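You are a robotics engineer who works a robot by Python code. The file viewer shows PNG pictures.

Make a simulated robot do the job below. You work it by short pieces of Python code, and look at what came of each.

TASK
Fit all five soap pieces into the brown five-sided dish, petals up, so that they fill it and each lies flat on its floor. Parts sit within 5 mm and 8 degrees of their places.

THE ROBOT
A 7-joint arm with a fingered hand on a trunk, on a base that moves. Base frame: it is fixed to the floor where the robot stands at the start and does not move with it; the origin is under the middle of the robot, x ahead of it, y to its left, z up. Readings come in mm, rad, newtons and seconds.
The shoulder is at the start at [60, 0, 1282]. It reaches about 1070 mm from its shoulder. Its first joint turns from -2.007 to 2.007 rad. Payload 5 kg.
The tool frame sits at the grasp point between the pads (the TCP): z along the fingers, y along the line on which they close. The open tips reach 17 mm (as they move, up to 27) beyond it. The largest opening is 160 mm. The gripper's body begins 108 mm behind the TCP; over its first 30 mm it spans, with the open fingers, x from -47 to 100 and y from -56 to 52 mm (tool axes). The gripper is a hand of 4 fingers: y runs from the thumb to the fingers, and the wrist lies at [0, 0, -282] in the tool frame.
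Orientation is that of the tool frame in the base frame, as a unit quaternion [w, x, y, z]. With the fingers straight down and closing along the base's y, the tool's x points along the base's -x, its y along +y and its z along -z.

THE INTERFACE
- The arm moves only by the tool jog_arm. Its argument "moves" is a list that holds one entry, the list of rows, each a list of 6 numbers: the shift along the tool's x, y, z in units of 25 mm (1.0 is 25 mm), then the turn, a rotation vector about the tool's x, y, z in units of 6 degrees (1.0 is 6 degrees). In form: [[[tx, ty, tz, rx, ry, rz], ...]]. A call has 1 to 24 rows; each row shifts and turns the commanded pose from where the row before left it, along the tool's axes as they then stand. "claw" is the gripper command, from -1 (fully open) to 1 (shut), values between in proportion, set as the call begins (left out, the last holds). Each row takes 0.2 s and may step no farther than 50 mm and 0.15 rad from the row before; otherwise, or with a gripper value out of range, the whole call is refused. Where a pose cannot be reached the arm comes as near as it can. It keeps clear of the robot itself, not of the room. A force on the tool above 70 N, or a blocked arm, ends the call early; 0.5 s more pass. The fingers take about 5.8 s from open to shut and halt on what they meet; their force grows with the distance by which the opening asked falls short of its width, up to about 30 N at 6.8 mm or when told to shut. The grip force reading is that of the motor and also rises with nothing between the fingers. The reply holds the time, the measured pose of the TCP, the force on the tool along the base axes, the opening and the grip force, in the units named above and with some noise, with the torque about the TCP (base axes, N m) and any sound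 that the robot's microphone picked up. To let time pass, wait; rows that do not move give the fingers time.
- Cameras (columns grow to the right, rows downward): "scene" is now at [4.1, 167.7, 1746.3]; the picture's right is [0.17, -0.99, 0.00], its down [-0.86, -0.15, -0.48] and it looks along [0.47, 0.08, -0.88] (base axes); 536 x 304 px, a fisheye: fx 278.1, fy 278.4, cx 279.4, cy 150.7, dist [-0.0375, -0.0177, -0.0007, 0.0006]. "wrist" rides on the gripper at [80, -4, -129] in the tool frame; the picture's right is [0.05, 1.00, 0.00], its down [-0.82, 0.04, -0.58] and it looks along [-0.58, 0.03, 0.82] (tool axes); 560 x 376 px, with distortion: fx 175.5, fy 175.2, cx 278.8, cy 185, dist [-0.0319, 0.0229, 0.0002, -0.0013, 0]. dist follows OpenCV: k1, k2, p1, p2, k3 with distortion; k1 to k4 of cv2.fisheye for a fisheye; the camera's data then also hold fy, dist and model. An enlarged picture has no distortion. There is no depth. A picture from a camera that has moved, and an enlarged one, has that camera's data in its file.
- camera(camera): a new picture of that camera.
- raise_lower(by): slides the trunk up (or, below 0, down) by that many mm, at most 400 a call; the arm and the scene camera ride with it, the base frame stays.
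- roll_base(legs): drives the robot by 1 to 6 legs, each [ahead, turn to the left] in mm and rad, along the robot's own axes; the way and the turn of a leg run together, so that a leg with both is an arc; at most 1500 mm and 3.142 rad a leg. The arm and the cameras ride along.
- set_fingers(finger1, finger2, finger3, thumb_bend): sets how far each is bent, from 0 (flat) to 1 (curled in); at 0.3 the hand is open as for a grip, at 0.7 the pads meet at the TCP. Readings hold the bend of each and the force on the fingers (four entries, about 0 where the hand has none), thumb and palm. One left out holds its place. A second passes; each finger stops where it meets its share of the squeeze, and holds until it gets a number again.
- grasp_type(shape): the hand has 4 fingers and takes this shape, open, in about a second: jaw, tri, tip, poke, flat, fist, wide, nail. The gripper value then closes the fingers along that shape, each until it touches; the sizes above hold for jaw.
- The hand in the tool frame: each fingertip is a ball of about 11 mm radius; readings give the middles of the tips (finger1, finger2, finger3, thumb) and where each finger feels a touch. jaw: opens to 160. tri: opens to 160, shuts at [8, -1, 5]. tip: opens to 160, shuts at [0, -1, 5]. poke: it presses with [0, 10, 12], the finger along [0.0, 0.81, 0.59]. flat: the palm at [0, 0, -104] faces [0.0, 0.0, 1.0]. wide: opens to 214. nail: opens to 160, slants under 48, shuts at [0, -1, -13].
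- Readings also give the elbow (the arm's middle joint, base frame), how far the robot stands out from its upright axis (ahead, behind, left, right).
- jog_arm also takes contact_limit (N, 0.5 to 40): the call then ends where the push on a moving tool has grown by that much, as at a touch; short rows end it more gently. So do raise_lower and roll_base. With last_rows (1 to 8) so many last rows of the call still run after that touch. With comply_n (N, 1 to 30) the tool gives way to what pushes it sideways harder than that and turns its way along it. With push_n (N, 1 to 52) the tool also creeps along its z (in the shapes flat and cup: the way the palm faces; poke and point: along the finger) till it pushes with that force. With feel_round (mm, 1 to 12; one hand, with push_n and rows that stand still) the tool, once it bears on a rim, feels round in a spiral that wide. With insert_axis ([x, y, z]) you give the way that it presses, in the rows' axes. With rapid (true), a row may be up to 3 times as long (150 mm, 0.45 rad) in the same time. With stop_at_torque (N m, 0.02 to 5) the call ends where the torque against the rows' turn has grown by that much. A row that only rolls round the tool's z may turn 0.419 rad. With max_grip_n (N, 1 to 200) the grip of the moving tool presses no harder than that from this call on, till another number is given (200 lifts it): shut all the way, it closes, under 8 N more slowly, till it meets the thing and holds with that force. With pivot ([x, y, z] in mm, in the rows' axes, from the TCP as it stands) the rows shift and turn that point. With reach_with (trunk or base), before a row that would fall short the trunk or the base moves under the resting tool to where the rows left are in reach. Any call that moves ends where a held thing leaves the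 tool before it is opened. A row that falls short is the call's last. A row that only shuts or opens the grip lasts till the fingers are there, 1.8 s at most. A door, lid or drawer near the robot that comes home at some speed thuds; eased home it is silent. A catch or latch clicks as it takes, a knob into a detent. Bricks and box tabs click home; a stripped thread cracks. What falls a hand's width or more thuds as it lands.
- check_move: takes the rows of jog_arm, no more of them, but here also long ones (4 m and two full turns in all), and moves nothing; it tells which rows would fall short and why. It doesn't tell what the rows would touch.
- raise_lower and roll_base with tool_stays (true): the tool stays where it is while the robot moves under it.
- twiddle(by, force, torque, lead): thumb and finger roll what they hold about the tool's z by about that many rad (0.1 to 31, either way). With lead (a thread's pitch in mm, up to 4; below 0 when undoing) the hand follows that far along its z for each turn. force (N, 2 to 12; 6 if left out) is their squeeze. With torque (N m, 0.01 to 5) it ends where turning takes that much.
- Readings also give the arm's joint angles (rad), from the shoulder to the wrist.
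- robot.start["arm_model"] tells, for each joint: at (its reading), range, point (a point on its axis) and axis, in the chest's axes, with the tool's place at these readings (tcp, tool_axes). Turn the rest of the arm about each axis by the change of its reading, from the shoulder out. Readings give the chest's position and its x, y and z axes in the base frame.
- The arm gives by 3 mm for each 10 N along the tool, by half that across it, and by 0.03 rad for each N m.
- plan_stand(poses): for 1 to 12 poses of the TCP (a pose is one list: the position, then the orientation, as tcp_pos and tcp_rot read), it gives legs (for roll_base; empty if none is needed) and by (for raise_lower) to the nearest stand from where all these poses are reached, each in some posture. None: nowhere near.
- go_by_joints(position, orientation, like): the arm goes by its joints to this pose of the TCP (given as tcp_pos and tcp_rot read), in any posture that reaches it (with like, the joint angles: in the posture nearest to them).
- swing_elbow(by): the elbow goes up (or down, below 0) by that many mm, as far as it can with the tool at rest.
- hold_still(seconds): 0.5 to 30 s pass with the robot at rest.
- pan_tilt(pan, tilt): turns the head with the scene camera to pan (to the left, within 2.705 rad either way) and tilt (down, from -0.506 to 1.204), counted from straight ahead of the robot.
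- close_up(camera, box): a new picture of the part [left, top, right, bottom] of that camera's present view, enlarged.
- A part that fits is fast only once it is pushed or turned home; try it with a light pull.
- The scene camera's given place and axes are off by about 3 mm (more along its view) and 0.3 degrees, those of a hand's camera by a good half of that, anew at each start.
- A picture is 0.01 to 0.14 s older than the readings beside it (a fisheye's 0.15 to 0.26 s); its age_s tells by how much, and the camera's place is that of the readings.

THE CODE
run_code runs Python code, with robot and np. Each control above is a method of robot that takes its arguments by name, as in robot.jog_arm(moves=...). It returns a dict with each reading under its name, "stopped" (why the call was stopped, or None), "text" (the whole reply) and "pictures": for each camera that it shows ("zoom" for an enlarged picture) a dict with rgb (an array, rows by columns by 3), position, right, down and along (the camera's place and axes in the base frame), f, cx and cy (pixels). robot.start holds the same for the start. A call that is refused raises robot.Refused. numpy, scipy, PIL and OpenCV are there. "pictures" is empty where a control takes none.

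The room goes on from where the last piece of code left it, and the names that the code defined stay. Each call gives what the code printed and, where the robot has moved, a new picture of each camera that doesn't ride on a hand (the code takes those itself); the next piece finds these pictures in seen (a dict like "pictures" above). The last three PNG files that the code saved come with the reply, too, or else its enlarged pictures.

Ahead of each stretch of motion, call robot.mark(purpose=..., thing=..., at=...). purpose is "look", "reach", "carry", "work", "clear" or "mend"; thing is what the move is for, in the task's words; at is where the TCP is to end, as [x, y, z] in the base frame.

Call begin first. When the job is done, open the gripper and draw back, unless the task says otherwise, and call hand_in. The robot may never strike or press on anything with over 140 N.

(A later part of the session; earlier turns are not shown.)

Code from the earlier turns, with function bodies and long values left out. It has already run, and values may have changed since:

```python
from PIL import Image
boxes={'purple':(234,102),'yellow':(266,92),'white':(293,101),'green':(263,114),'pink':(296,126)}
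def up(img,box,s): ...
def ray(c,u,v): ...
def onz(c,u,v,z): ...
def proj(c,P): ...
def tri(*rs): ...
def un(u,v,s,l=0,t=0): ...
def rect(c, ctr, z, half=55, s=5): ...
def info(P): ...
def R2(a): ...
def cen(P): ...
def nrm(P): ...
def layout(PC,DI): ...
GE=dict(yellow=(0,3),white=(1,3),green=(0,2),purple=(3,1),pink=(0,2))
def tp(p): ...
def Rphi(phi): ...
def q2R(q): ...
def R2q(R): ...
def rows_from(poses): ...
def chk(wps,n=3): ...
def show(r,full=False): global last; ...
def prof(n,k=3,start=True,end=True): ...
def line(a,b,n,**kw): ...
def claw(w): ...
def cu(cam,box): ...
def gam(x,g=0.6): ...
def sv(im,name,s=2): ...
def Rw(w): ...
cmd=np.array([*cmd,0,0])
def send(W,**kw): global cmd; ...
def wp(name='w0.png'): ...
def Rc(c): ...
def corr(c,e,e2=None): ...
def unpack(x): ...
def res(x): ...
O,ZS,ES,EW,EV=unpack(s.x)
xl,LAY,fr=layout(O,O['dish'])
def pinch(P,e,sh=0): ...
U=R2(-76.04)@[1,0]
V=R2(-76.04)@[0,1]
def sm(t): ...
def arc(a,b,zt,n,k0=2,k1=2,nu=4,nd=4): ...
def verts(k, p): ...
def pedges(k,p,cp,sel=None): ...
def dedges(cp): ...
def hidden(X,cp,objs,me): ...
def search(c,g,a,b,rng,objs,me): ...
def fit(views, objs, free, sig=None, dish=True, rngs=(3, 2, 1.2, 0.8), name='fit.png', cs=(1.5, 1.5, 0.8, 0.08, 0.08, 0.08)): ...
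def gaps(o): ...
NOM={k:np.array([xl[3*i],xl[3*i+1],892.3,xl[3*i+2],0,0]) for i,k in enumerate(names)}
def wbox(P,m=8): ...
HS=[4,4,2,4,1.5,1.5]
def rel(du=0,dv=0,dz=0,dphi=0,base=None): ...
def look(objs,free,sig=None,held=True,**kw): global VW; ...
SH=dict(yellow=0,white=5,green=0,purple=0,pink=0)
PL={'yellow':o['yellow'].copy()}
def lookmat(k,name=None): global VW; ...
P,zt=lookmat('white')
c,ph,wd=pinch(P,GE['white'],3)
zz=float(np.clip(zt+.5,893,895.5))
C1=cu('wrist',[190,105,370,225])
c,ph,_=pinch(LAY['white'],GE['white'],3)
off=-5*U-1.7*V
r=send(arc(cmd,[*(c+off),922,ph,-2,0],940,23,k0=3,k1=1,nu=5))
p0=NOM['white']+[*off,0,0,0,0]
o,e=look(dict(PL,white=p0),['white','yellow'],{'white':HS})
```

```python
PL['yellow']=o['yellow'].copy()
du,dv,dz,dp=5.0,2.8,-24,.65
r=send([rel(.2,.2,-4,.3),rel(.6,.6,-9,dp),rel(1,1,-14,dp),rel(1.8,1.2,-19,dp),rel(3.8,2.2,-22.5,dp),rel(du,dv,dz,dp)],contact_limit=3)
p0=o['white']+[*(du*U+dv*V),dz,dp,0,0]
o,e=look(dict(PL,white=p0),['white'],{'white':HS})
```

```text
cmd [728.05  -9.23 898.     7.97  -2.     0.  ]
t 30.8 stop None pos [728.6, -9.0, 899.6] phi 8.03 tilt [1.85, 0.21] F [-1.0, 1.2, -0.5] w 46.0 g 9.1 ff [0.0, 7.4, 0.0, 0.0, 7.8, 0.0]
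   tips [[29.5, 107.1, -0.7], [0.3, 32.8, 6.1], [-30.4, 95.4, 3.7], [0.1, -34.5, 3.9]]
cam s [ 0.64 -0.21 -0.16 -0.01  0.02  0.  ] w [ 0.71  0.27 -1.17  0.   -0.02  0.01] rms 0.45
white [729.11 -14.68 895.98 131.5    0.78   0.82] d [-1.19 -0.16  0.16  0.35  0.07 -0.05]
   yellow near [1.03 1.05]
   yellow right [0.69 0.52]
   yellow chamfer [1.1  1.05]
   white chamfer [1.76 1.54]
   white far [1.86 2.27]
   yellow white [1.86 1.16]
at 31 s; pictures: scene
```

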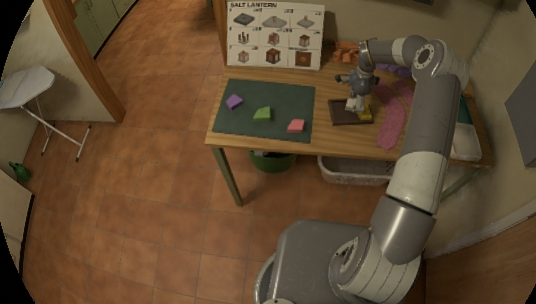

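```python
r=send([rel(0,1.3,-.5,-.2)],contact_limit=3)
robot.mark(purpose='clear',thing='white soap piece',at=[float(x) for x in cmd[:3]])
r=send([cmd.copy()],claw=claw(58))
p0=o['white']+[*(1.3*V),0,0,0,0];p0[2]=892.5;p0[4:]=0
o,e=look(dict(PL,white=p0),['white'],{'white':HS})
print(last['joint angles'])
# reach test for the two ways of turning green
def chk2(wps,n=4):
    poses=[(cmd[:3].copy(),Rw(cmd))];a=cmd
    for b in wps:
        b=np.array([*b,-2,0.])
        for t in np.arange(1,n+1)/n: w=a*(1-t)+b*t;poses.append((w[:3],Rw(w)))
        a=b
    print(robot.check_move(moves=[rows_from(poses)])['text'])
chk2([[612,339,900,21.5],[714,48,900,-157],[655,467,900,-35],[666,38,900,-69]])
chk2([[612,339,900,-158.5],[714,48,900,23],[655,467,900,144.5],[666,38,900,111]])
chk2([[612,339,900,201.5],[714,48,900,23],[655,467,900,144.5],[666,38,900,111],[583,204,900,188.3],[679,-12,900,117]])
```

```text
cmd [729.31  -8.92 897.5    7.77  -2.     0.  ]
t 31.6 stop None pos [728.3, -8.2, 898.6] phi 7.95 tilt [1.85, 0.21] F [-2.5, 1.2, -0.1] w 46.0 g 8.7 ff [0.0, 7.2, 0.0, 0.0, 9.8, 0.0]
   tips [[29.5, 107.1, -0.7], [0.0, 31.5, 6.0], [-30.4, 95.4, 3.7], [-0.2, -36.3, 3.8]]
cmd [729.31  -8.92 897.5    7.77  -2.     0.  ]
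t 33.1 stop None pos [728.9, -8.9, 897.8] phi 8.03 tilt [1.93, 0.3] F [-0.2, 0.0, 0.5] w 57.4 g 0.1 ff [0.1, 0.0, 0.0, 0.0, 0.0, 0.0]
   tips [[30.0, 118.8, -9.8], [-0.3, 39.0, 6.3], [-30.3, 122.1, -13.1], [0.5, -42.4, 3.6]]
cam s [ 0.44 -0.16 -0.09 -0.01  0.02 -0.  ] w [ 0.09  0.31 -1.36  0.01 -0.02  0.01] rms 0.5
white [729.25 -14.21 893.28 131.1   -0.22   0.26] d [-1.12  0.16  0.78 -0.4  -0.22  0.26]
   yellow near [1.03 1.05]
   yellow right [0.69 0.52]
   yellow chamfer [1.1  1.05]
   white chamfer [1.67 1.29]
   white far [1.7  1.73]
   yellow white [1.85 1.53]
[0.283, 1.121, 0.442, 1.304, -0.801, 0.939, -0.077]
every row is in reach
fingertips at the last pose, as now bent (base frame): [[737.0, -62.0, 914.0], [680.0, 1.0, 895.0], [682.0, -86.0, 917.0], [651.0, 77.0, 894.0]]
every row is in reach
fingertips at the last pose, as now bent (base frame): [[596.0, 138.0, 914.0], [653.0, 74.0, 895.0], [651.0, 162.0, 917.0], [681.0, -1.0, 894.0]]
every row is in reach
fingertips at the last pose, as now bent (base frame): [[599.0, 80.0, 914.0], [662.0, 23.0, 895.0], [651.0, 110.0, 917.0], [698.0, -49.0, 894.0]]
at 33 s; pictures: scene
```

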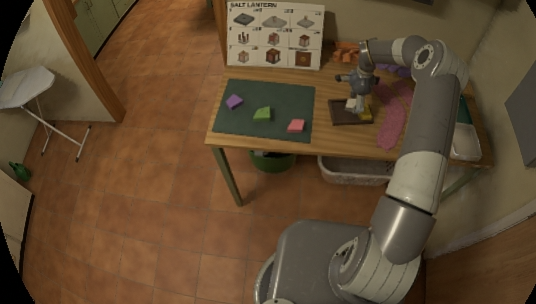

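```python
T,B=verts('white',o['white'])
E1=cu('wrist',wbox(np.vstack([T,B]),6))
sv(gam(E1['rgb']),'a1.png',2.5);sv(gam(VW[1][0]['rgb'])[130:400,60:460],'a2.png',3.5)
sv(np.array(Image.open('fit.png')),'f2.png',1)
```

```text
at 33 s; pictures: a1.png, a2.png
```

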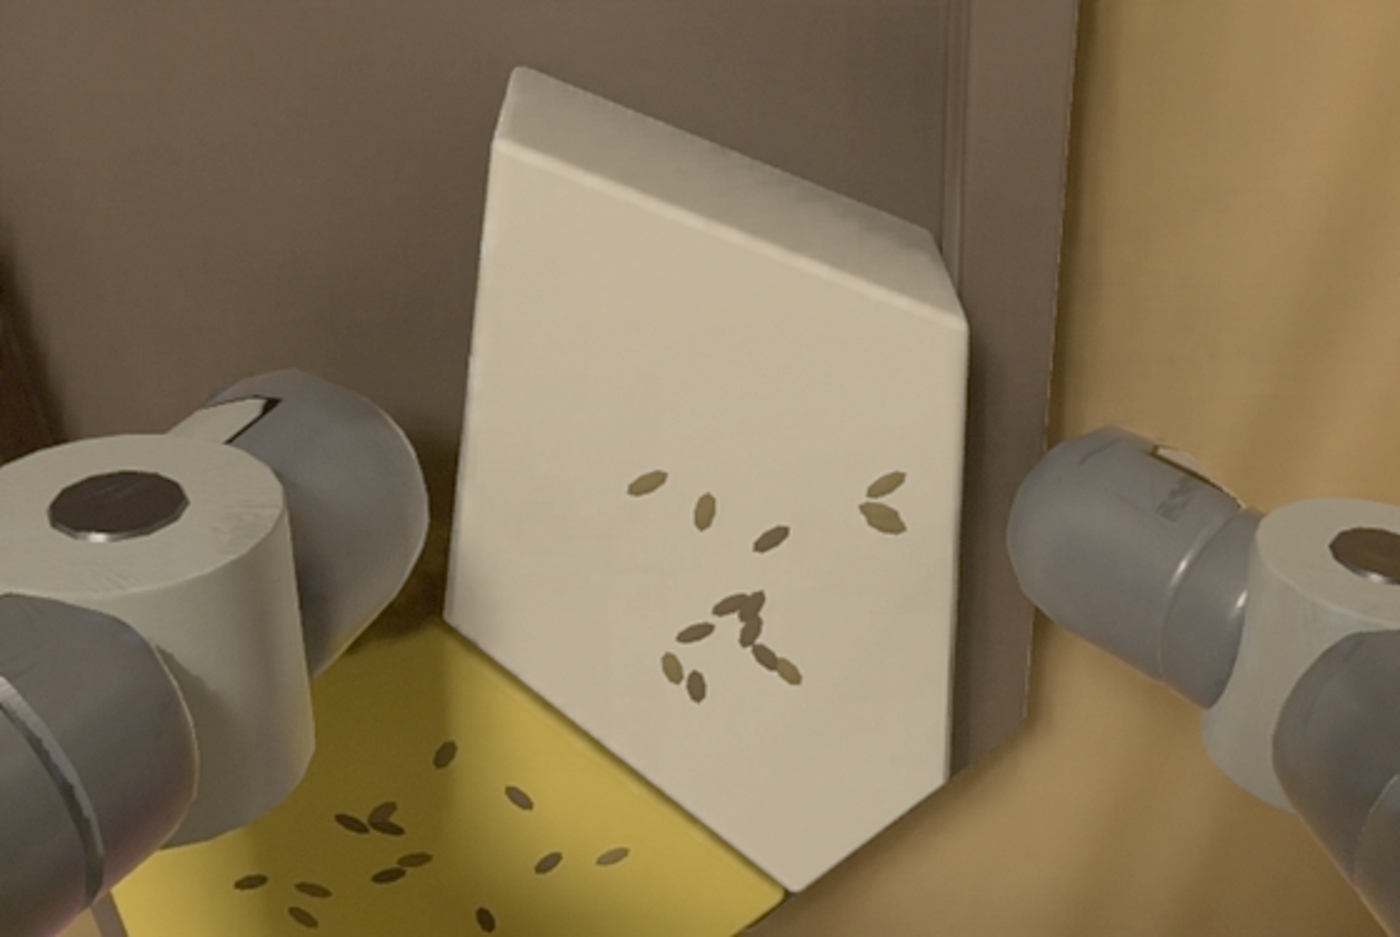

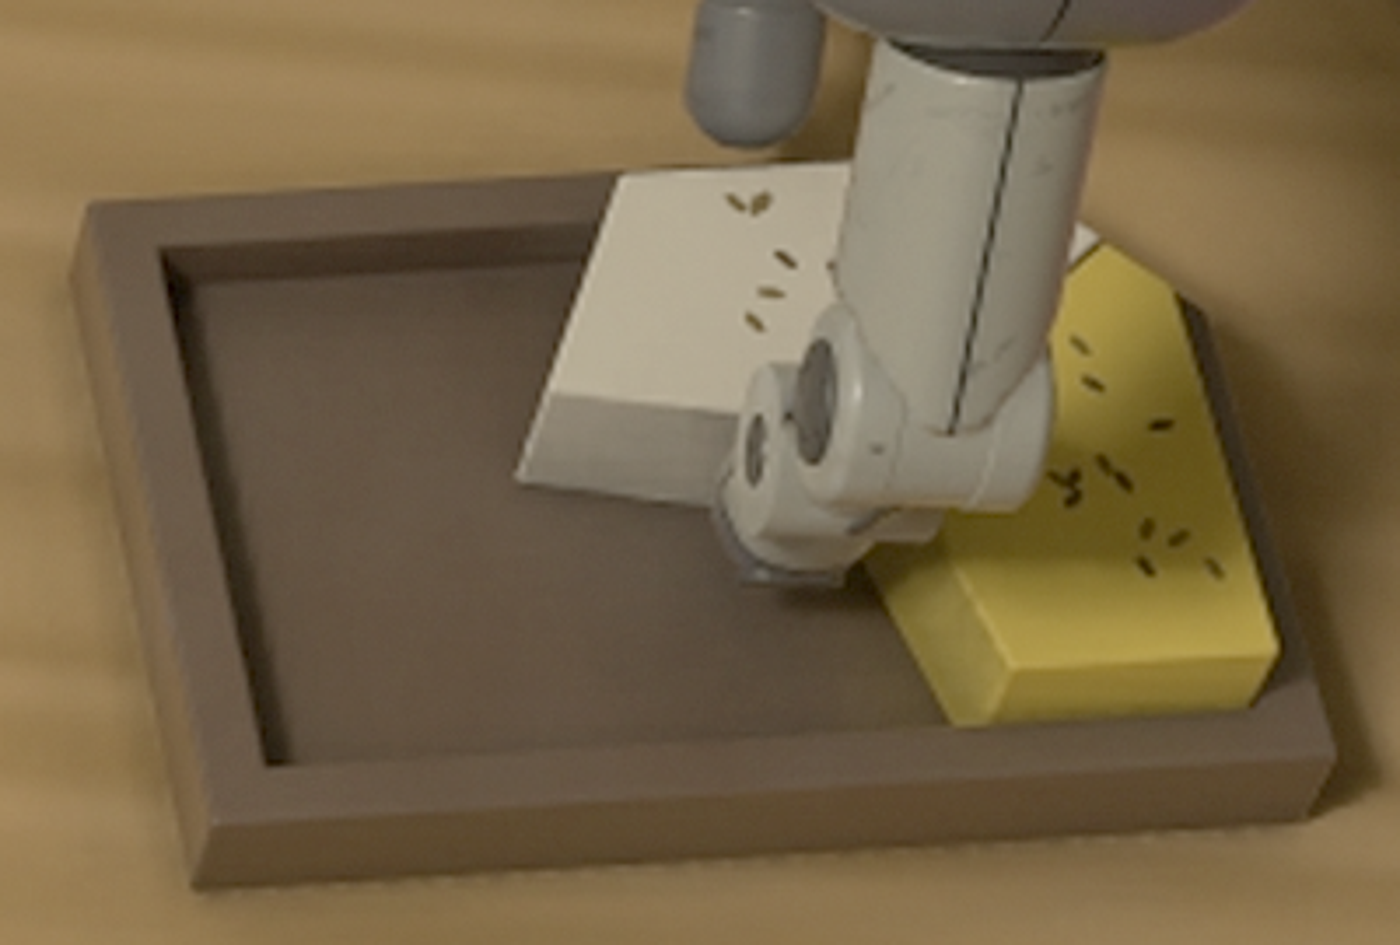

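```python
PL['white']=o['white'].copy();PL['white'][4:]=0;PL['white'][2]=892.7
GE['green']=(2,0)
c,ph,wd=pinch(O['green'],GE['green']);print(c,ph,wd)
robot.mark(purpose='reach',thing='green soap piece',at=[float(c[0]),float(c[1]),894])
r=send(arc(cmd,[*c,919,ph,-2,0],935,14,k0=2,k1=1,nu=4,nd=3))
P,zt=lookmat('green','f2.png');c,ph,wd=pinch(P,GE['green']);print(c,ph,wd,zt);w=wp(None)
S1=cu('scene',[323,84,379,140]);sv(gam(S1['rgb'])[130:400,60:460],'a2.png',3)
```

```text
[612.66 339.4 ] 21.549423921158354 46.34225875332649
cmd [612.66 339.4  919.    21.55  -2.     0.  ]
t 36.3 stop None pos [614.8, 340.0, 918.9] phi 21.61 tilt [2.04, 0.55] F [-0.8, -0.8, -0.6] w 58.0 g 0.1 ff [0.1, 0.1, 0.0, 0.0, 0.1, 0.0]
   tips [[30.1, 125.8, -14.7], [-0.3, 39.0, 6.3], [-29.6, 125.3, -14.9], [0.5, -42.4, 3.6]]
cam s [0. 0. 0. 0. 0. 0.] w [ 0. -0. -0.  0. -0.  0.] rms 0.31
green [611.22 337.67 894.94  -0.12  -0.    -0.  ] d [-1.94  0.17  2.04 -0.12 -0.   -0.  ]
[610.72 339.57] 21.433066590528842 46.34225875286319 894.9378862095006
cam [ 575.8  411.1 1047.8] in tool [  79.93   -5.35 -129.51] in cmd [  80.23   -3.45 -129.  ]
at 36 s; pictures: scene, f2.png, a2.png
```

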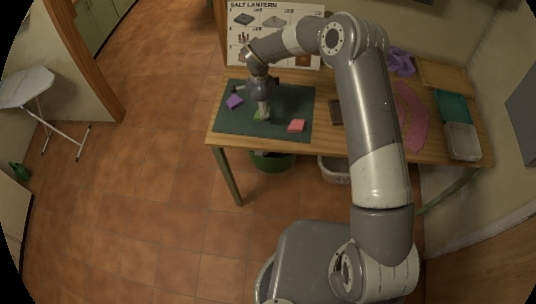

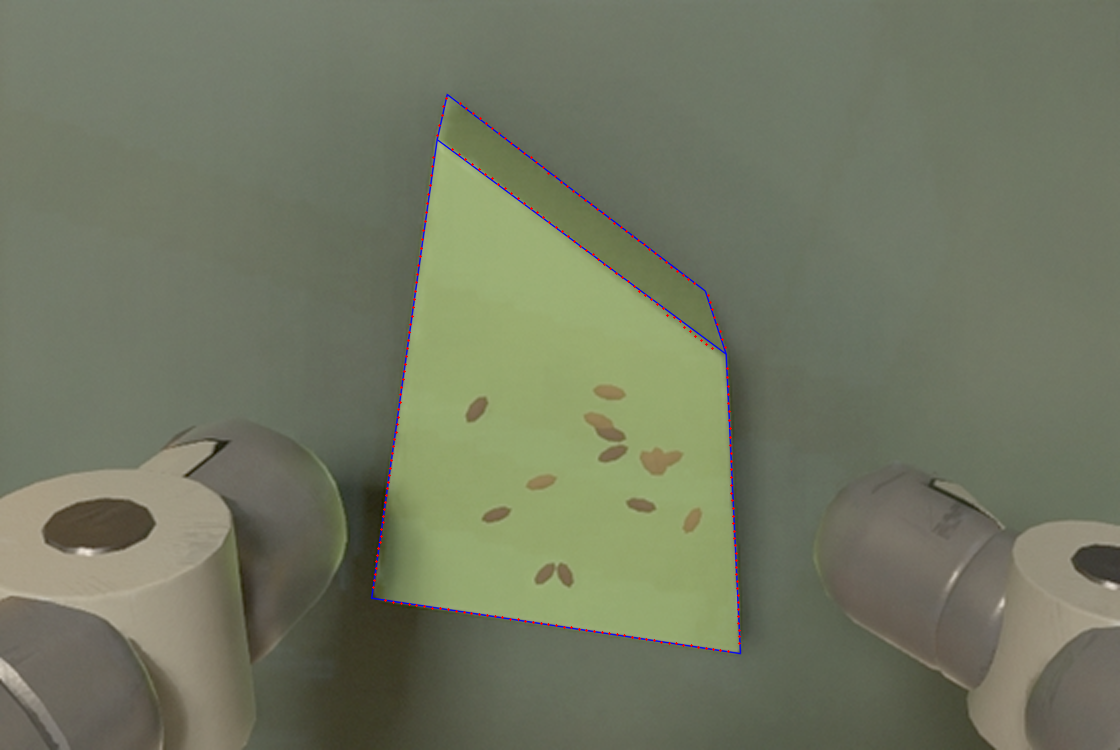

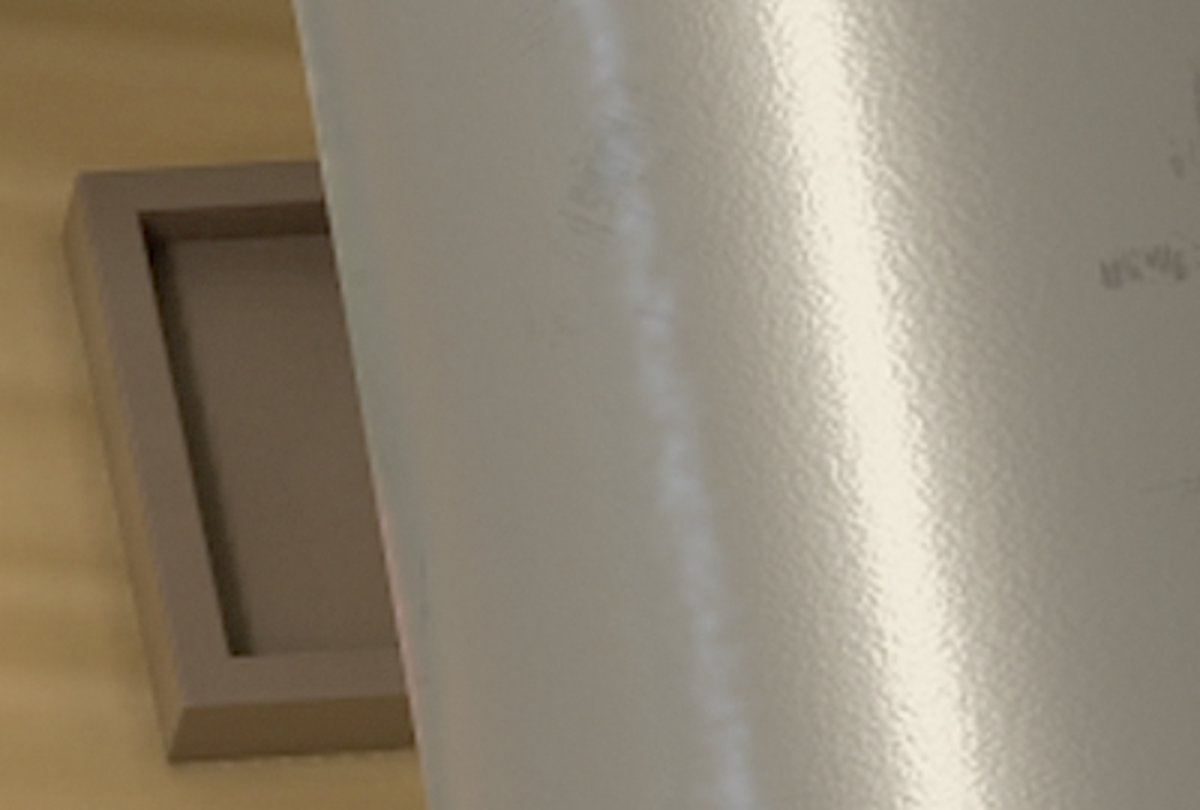

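```python
r=send(line(cmd,[*c,zt+.4,ph,-2,0],4,k=1))
r=send([cmd.copy()],claw=claw(wd-11),max_grip_n=9)
print(r['bend'],r.get('touch'))
assert 40<r['gripper_width']<47 and r['finger forces'][1]>5
c2,ph2,_=pinch(LAY['green'],GE['green']);print(c2,ph2)
robot.mark(purpose='carry',thing='green soap piece',at=[float(c2[0]),float(c2[1]),898.0])
r=send([rel(dz=5),rel(dz=16),rel(dz=30,dphi=-3),rel(dz=42,dphi=-9)])
assert r['finger forces'][1]>5
off=-2*U+0*V
r=send(arc(cmd,[*(c2+off),924,ph2,-2,0],942,24,k0=0,k1=0,nu=3,nd=4))
p0=NOM['green']+[*off,0,0,0,0];p0[2]=922
o,e=look(dict(PL,green=p0),['green','white','yellow'],{'green':HS})
sv(np.array(Image.open('fit.png')),'f2.png',.8)
```

```text
cmd [610.72 339.57 895.34  21.43  -2.     0.  ]
t 37.5 stop None pos [612.7, 339.2, 895.5] phi 21.60 tilt [2.01, 0.71] F [0.4, -0.1, -0.5] w 58.0 g 0.1 ff [0.2, 0.1, 0.1, 0.0, 0.0, 0.0]
   tips [[30.1, 125.8, -14.7], [-0.3, 39.0, 6.3], [-29.6, 125.3, -14.9], [0.5, -42.4, 3.6]]
cmd [610.72 339.57 895.34  21.43  -2.     0.  ]
t 39.0 stop None pos [612.7, 339.1, 895.7] phi 21.61 tilt [2.1, 0.65] F [-0.8, 0.8, -0.5] w 42.7 g 8.7 ff [0.0, 7.4, 0.1, 0.1, 7.4, 0.0]
   tips [[30.1, 111.5, -4.9], [0.6, 30.9, 5.5], [-29.5, 112.0, -4.3], [-0.6, -33.7, 3.6]]
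[0.13, 0.6, 0.13, 0.59] [None, [-0.2, 22.4, 6.5], None, [-2.2, -24.3, 4.6]]
[714.41  47.98] -156.9504813678709
cmd [610.72 339.57 937.34  12.43  -2.     0.  ]
t 40.3 stop None pos [612.8, 342.3, 936.3] phi 12.43 tilt [1.92, 0.37] F [0.5, 0.4, -0.6] w 42.4 g 8.8 ff [0.0, 7.5, 0.0, 0.0, 7.3, 0.1]
   tips [[29.6, 94.4, 3.5], [0.6, 30.9, 5.5], [-29.2, 99.1, 2.9], [-0.6, -33.7, 3.6]]
cmd [ 713.93   49.92  924.   -156.95   -2.      0.  ]
t 45.6 stop None pos [712.5, 50.1, 922.7] phi -157.06 tilt [-1.84, -0.7] F [0.0, -0.2, -1.3] w 42.2 g 9.8 ff [0.1, 7.4, 0.0, 0.0, 7.4, 0.1]
   tips [[29.6, 94.4, 3.5], [0.6, 30.9, 5.5], [-29.2, 99.1, 2.9], [-0.6, -33.7, 3.6]]
cam s [ 0.28 -0.25 -0.04 -0.01  0.   -0.01] w [-0.69  1.92 -1.35 -0.    0.   -0.03] rms 0.44
green [712.47  50.67 920.91 181.38  -0.46  -0.02] d [-0.9  -1.13 -1.09 -0.12 -0.46 -0.02]
white [729.59 -14.84 892.71 130.97   0.     0.  ] d [ 0.33 -0.63  0.01 -0.13  0.    0.  ]
yellow [699.24 -57.8  892.48  58.55   0.    -0.  ] d [-0.17  0.35 -0.    0.19  0.   -0.  ]
   yellow near [0.89 1.05]
   yellow right [0.96 1.02]
   yellow chamfer [1.47 1.46]
   white chamfer [1.07 0.64]
   white far [1.48 1.38]
   green far [2.9  2.33]
   green left [0.63 0.5 ]
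   yellow white [1.28 1.26]
   white green [3.27 2.79]
at 46 s; pictures: scene, f2.png
```

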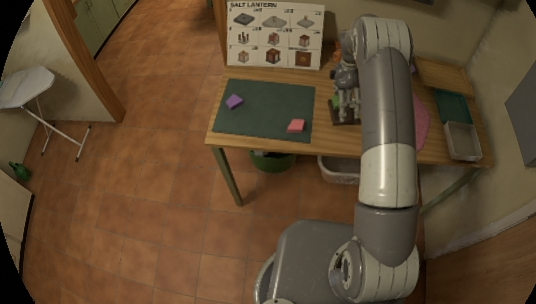

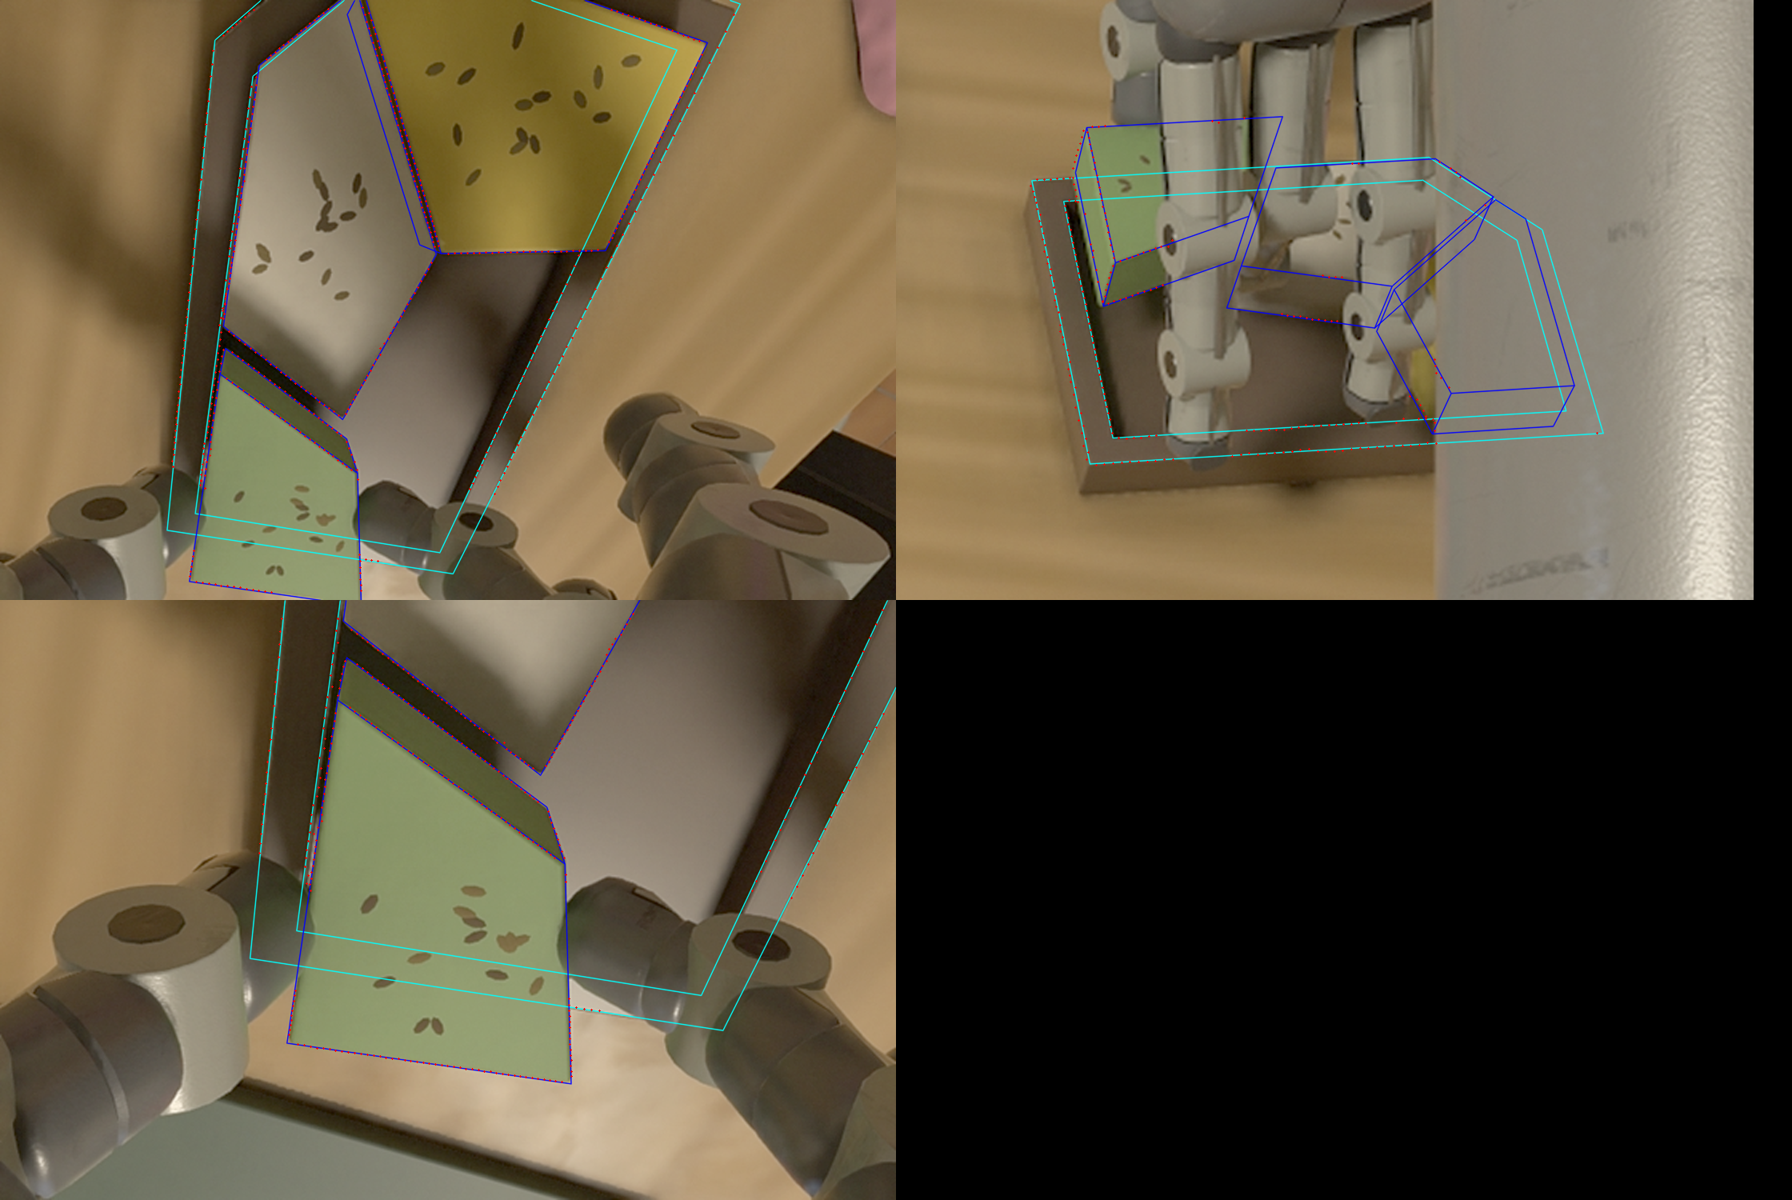

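```python
PL['white']=o['white'].copy();PL['yellow']=(PL['yellow']+o['yellow'])/2
du,dv,dz,dp=1.3,.3,-21.5,.3
r=send([rel(.7,.1,-3,.2),rel(1.1,dv,-8,dp),rel(du,dv,-13,dp),rel(du,dv,-17,dp),rel(du,dv,-19.5,dp),rel(du,dv,dz,dp)],contact_limit=2.5)
p0=o['green']+[*(du*U+dv*V),dz,dp,0,0]
o,e=look(dict(PL,green=p0),['green','white'],{'green':HS})
```

```text
cmd [ 714.53   48.73  902.5  -156.65   -2.      0.  ]
t 47.3 stop None pos [715.7, 49.3, 901.8] phi -157.00 tilt [-1.84, -0.71] F [0.0, -0.4, -0.2] w 42.2 g 8.9 ff [0.1, 7.4, 0.0, 0.0, 7.3, 0.0]
   tips [[29.6, 94.4, 3.5], [0.6, 30.9, 5.5], [-29.2, 99.1, 2.9], [-0.6, -33.7, 3.6]]
cam s [ 0.12 -0.03  0.01  0.   -0.   -0.01] w [-1.33  1.15 -1.56  0.    0.01 -0.01] rms 0.44
green [713.68  50.29 899.16 181.46  -0.79  -0.1 ] d [ 0.6   0.81 -0.25 -0.22 -0.33 -0.08]
white [729.55 -14.92 892.72 131.07   0.     0.  ] d [-0.04 -0.09  0.01  0.1   0.    0.  ]
   yellow near [0.96 1.05]
   yellow right [0.83 0.77]
   yellow chamfer [1.28 1.25]
   white chamfer [1.01 0.61]
   white far [1.48 1.48]
   green far [1.77 1.29]
   green left [1.39 1.35]
   yellow white [1.41 1.21]
   white green [3.14 2.67]
at 47 s; pictures: scene
```

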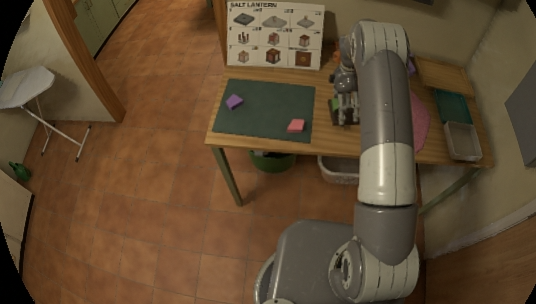

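```python
r=send([rel(-.4,.5,-1.8,.2),rel(-.7,.9,-3,.3)],contact_limit=2.5)
robot.mark(purpose='clear',thing='green soap piece',at=[float(x) for x in cmd[:3]])
r=send([cmd.copy()],claw=claw(57))
p0=o['green']+[*(-.7*U+.9*V),0,0,0,0];p0[2]=892.5;p0[4:]=0
o,e=look(dict(PL,green=p0),['green','white'],{'green':HS})
sv(gam(VW[2][0]['rgb']),'a1.png')
```

```text
cmd [ 715.24   49.63  899.5  -156.35   -2.      0.  ]
t 48.1 stop None pos [716.3, 50.0, 899.2] phi -156.33 tilt [-1.9, -0.81] F [0.1, -0.7, -1.1] w 42.2 g 9.0 ff [0.0, 7.5, 0.0, 0.0, 7.4, 0.0]
   tips [[29.6, 94.4, 3.5], [0.6, 30.9, 5.5], [-29.2, 99.1, 2.9], [-0.6, -33.7, 3.6]]
cmd [ 715.24   49.63  899.5  -156.35   -2.      0.  ]
t 49.6 stop None pos [716.3, 50.1, 899.2] phi -156.33 tilt [-1.93, -0.65] F [0.2, 0.1, -0.4] w 56.2 g 0.0 ff [0.0, 0.0, 0.1, 0.0, 0.1, 0.0]
   tips [[29.4, 123.0, -14.0], [0.1, 38.8, 6.1], [-29.8, 123.6, -13.4], [0.2, -39.6, 3.4]]
cam s [ 0.16 -0.11 -0.02  0.    0.   -0.01] w [-1.1   1.74 -1.76  0.01  0.01  0.  ] rms 0.47
green [713.84  50.63 893.02 181.56  -0.71   0.27] d [-0.54 -0.56  0.52  0.1  -0.71  0.27]
white [729.5  -14.84 892.72 131.05   0.     0.  ] d [-0.09 -0.    0.01  0.09  0.    0.  ]
   yellow near [0.96 1.05]
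   yellow right [0.83 0.77]
   yellow chamfer [1.28 1.25]
   white chamfer [1.1 0.7]
   white far [1.51 1.5 ]
   green far [1.6  1.23]
   green left [1.   1.05]
   yellow white [1.44 1.25]
   white green [3.5  2.94]
at 50 s; pictures: scene, a1.png
```

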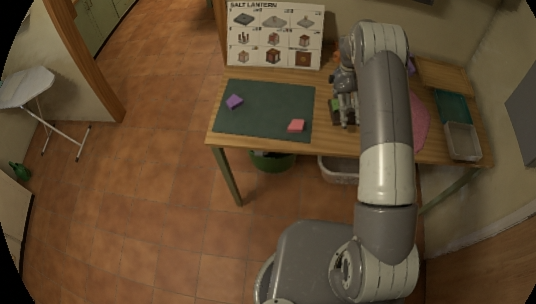

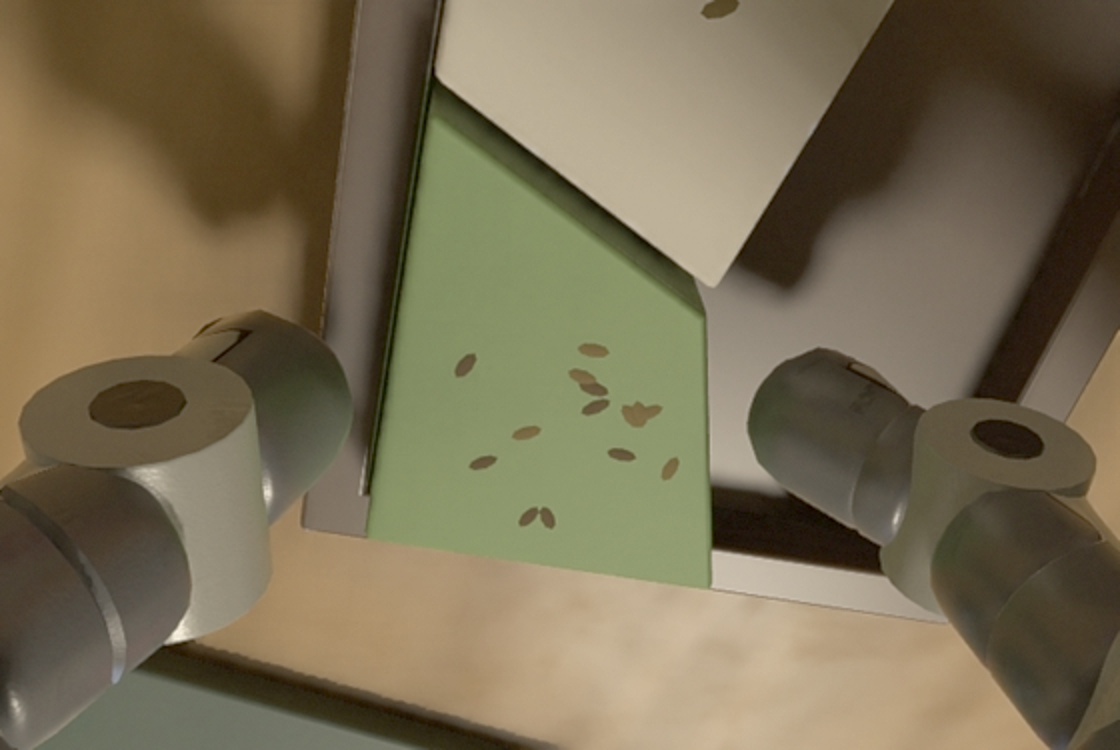

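```python
PL['green']=o['green'].copy();PL['green'][4:]=0;PL['green'][2]=892.7
GE['purple']=(1,3)
c,ph,wd=pinch(O['purple'],GE['purple']);print(c,ph,wd)
robot.mark(purpose='reach',thing='purple soap piece',at=[float(c[0]),float(c[1]),895])
r=send(arc(cmd,[*c,920,ph,-2,0],938,21,k0=2,k1=1,nu=4,nd=3),claw=claw(65))
P,zt=lookmat('purple','f2.png');c,ph,wd=pinch(P,GE['purple']);print(c,ph,wd,zt);w=wp(None);print(r['joint angles'],r['chest position'])
```

```text
[655.74 467.49] -35.51231587786275 53.79753477721444
cmd [655.74 467.49 920.   -35.51  -2.     0.  ]
t 54.5 stop None pos [655.8, 468.1, 920.2] phi -35.49 tilt [1.55, -1.01] F [-0.4, 0.2, 0.6] w 64.2 g 0.1 ff [0.1, 0.0, 0.0, 0.1, 0.0, 0.1]
   tips [[30.7, 124.5, -15.5], [0.7, 41.6, 5.7], [-30.4, 125.2, -14.5], [0.0, -45.1, 3.8]]
cam s [0. 0. 0. 0. 0. 0.] w [ 0. -0. -0.  0. -0.  0.] rms 0.43
purple [655.88 466.35 895.12  -0.31  -0.01   0.  ] d [-0.33  0.95  2.22 -0.31 -0.01  0.  ]
[655.43 468.44] -35.82528504135227 53.79753475377582 895.1164786455399
cam [ 695.6  537.4 1046.9] in tool [  79.71   -3.74 -126.77] in cmd [  80.06   -3.73 -127.11]
[-0.6, 1.332, 0.223, 0.702, -0.644, 1.319, 1.023] [0.2, 0.1, 1281.7]
at 54 s; pictures: scene, f2.png
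```

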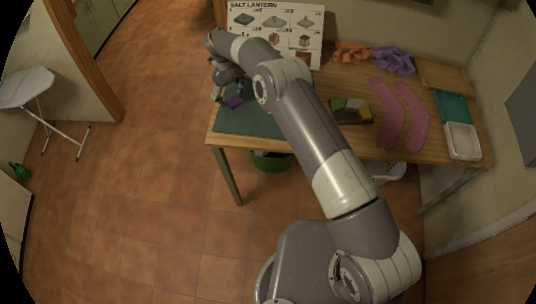

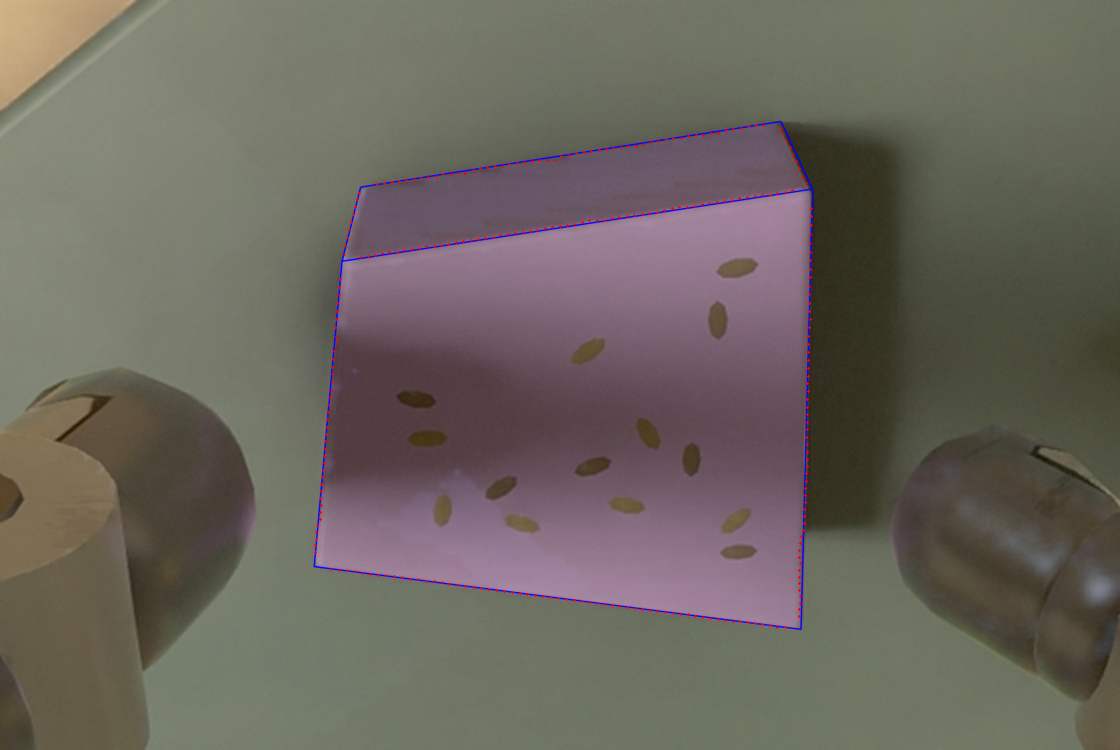

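```python
S3=cu('scene',[323,84,379,140])
o3,e=fit([(S3,'s')],PL,['yellow','white','green'],name='f2.png');gaps(o3)
r=send(line(cmd,[*c,zt+.2,ph,-2,0],4,k=1))
r=robot.set_fingers(finger1=0.0,finger2=0.61,finger3=0.0,thumb_bend=0.61);show(r)
print(r['bend'],r.get('touch'))
C1=cu('wrist',[190,105,370,225]);sv(C1['rgb'],'a1.png')
```

```text
cam s [ 0.3  -0.17 -0.04 -0.   -0.   -0.01] w [ 0.  0. -0. -0.  0. -0.] rms 0.42
yellow [699.51 -58.56 892.48  58.71   0.    -0.  ] d [ 0.18 -0.59  0.    0.26 -0.   -0.  ]
white [729.99 -15.09 892.71 130.89  -0.     0.  ] d [ 0.4  -0.25  0.   -0.08 -0.   -0.  ]
green [714.31  50.14 892.7  181.69  -0.     0.  ] d [ 0.47 -0.48 -0.    0.13 -0.    0.  ]
   yellow near [0.91 1.19]
   yellow right [0.06 0.32]
   yellow chamfer [0.86 0.89]
   white chamfer [0.64 0.16]
   white far [1.19 1.02]
   green far [1.   0.77]
   green left [1.28 1.46]
   yellow white [1.6  1.82]
   white green [3.68 2.9 ]
cmd [655.43 468.44 895.32 -35.83  -2.     0.  ]
t 55.8 stop None pos [656.1, 468.8, 894.0] phi -36.00 tilt [1.44, -1.06] F [0.1, 0.8, -0.1] w 64.2 g 0.1 ff [0.0, 0.0, 0.0, 0.1, 0.0, 0.0]
   tips [[30.7, 124.5, -15.5], [0.7, 41.6, 5.7], [-30.4, 125.2, -14.5], [0.0, -45.1, 3.8]]
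t 57.1 stop None pos [656.2, 469.0, 894.5] phi -36.00 tilt [1.44, -1.06] F [-0.1, 0.4, 2.5] w 146.6 g 4.2 ff [0.0, 4.3, 0.0, 0.0, 4.8, 0.0]
   tips [[30.7, 124.5, -15.5], [0.5, 39.7, 7.2], [-30.3, 125.9, -15.8], [-0.2, -33.5, 5.0]]
[0.02, 0.55, 0.0, 0.6] [None, [-1.2, 30.2, 6.7], None, [-1.3, -22.5, 5.3]]
at 57 s; pictures: scene, f2.png, a1.png
```

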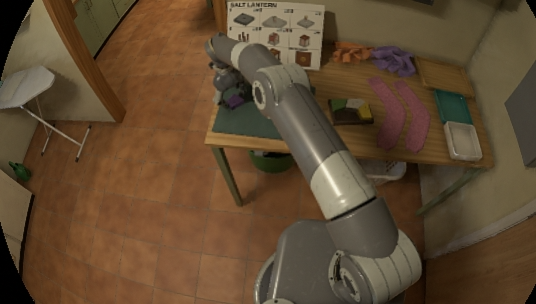

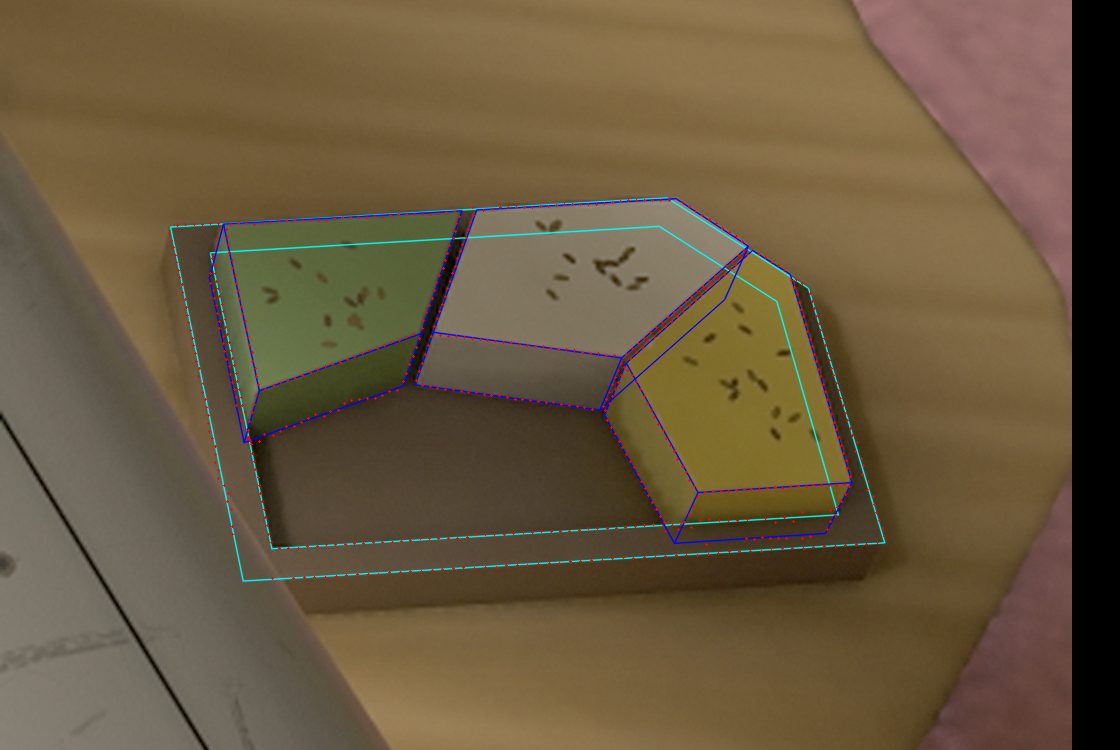

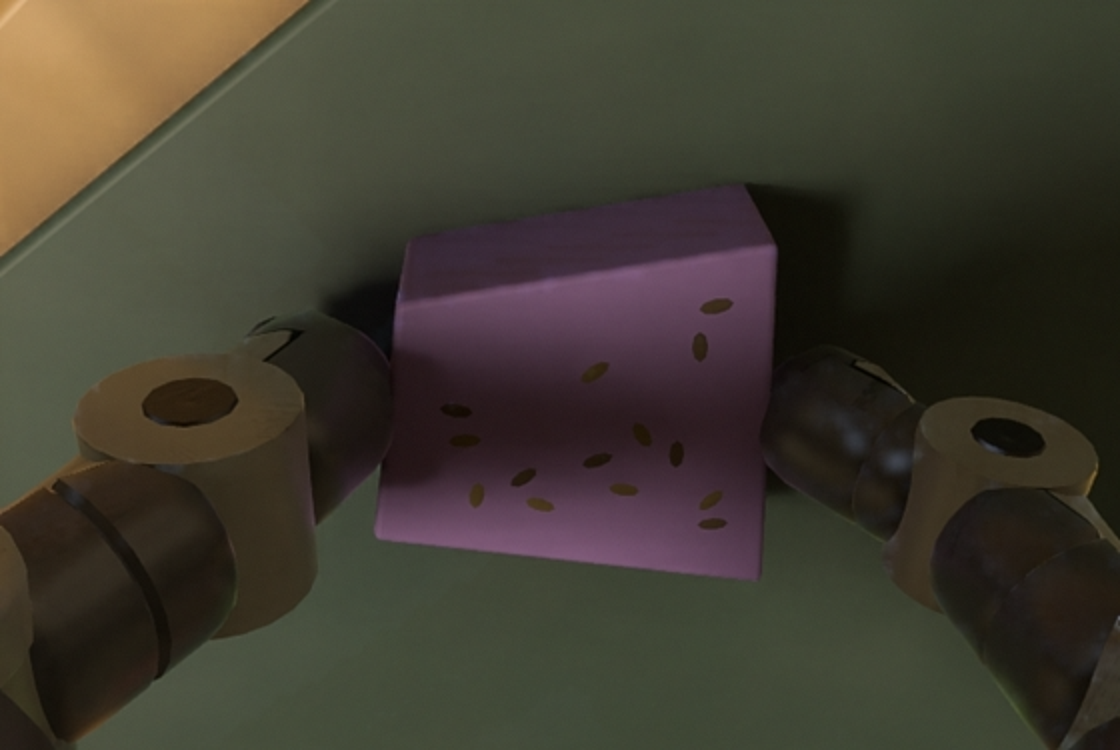

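```python
for k in ['yellow','white','green']: PL[k]=(PL[k]+o3[k])/2
c2,ph2,_=pinch(LAY['purple'],GE['purple']);c2=c2-3.8*R2(ph2)@[1,0];print(c2,ph2)
robot.mark(purpose='carry',thing='purple soap piece',at=[float(c2[0]),float(c2[1]),899.0])
off=5*U+1.0*V
W=arc(cmd,[*(c2+off),924,ph2,-2,0],940,18,k0=3,k1=1,nu=5)
r=send(W)
p0=NOM['purple']+[*off,0,0,0,0];p0[2]=921
o,e=look(dict(PL,purple=p0),['purple','green','white'],{'purple':[4,4,2,4,3,3]},rngs=(4,3,2,1.2,.8))
sv(np.array(Image.open('fit.png')),'f2.png',.8)
```

```text
[664.59  41.39] -69.13724030215964
cmd [666.77  36.78 924.   -69.14  -2.     0.  ]
t 61.2 stop None pos [667.5, 37.7, 923.7] phi -69.02 tilt [0.71, -1.97] F [-0.1, -0.1, -1.0] w 143.8 g 5.4 ff [0.0, 5.3, 0.1, 0.2, 5.3, 0.0]
   tips [[30.7, 124.5, -15.5], [-0.2, 42.0, 7.9], [-30.3, 125.9, -15.8], [0.3, -31.3, 4.2]]
cam s [ 0.08  0.18  0.06  0.   -0.01 -0.01] w [-0.94  0.09 -2.54  0.03  0.02  0.01] rms 0.44
purple [666.68  28.83 920.61 -33.39   2.17  -1.14] d [-0.67 -2.41 -0.39  0.23  2.17 -1.14]
green [713.61  51.53 892.71 181.36  -0.    -0.  ] d [-0.46  1.15  0.01 -0.27 -0.   -0.  ]
white [729.31 -14.02 892.71 131.13   0.    -0.  ] d [-0.47  0.94  0.    0.2  -0.   -0.  ]
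   purple near [1.61 1.96]
   purple left [7.77 7.89]
   yellow near [0.93 1.12]
   yellow right [0.44 0.54]
   yellow chamfer [1.07 1.07]
   white chamfer [1.66 1.29]
   white far [1.45 1.51]
   green far [1.56 0.96]
   green left [-0.1  -0.25]
   yellow white [2.13 2.  ]
   white green [3.73 3.39]
   green purple [4.03 3.7 ]
at 61 s; pictures: scene, f2.png
```

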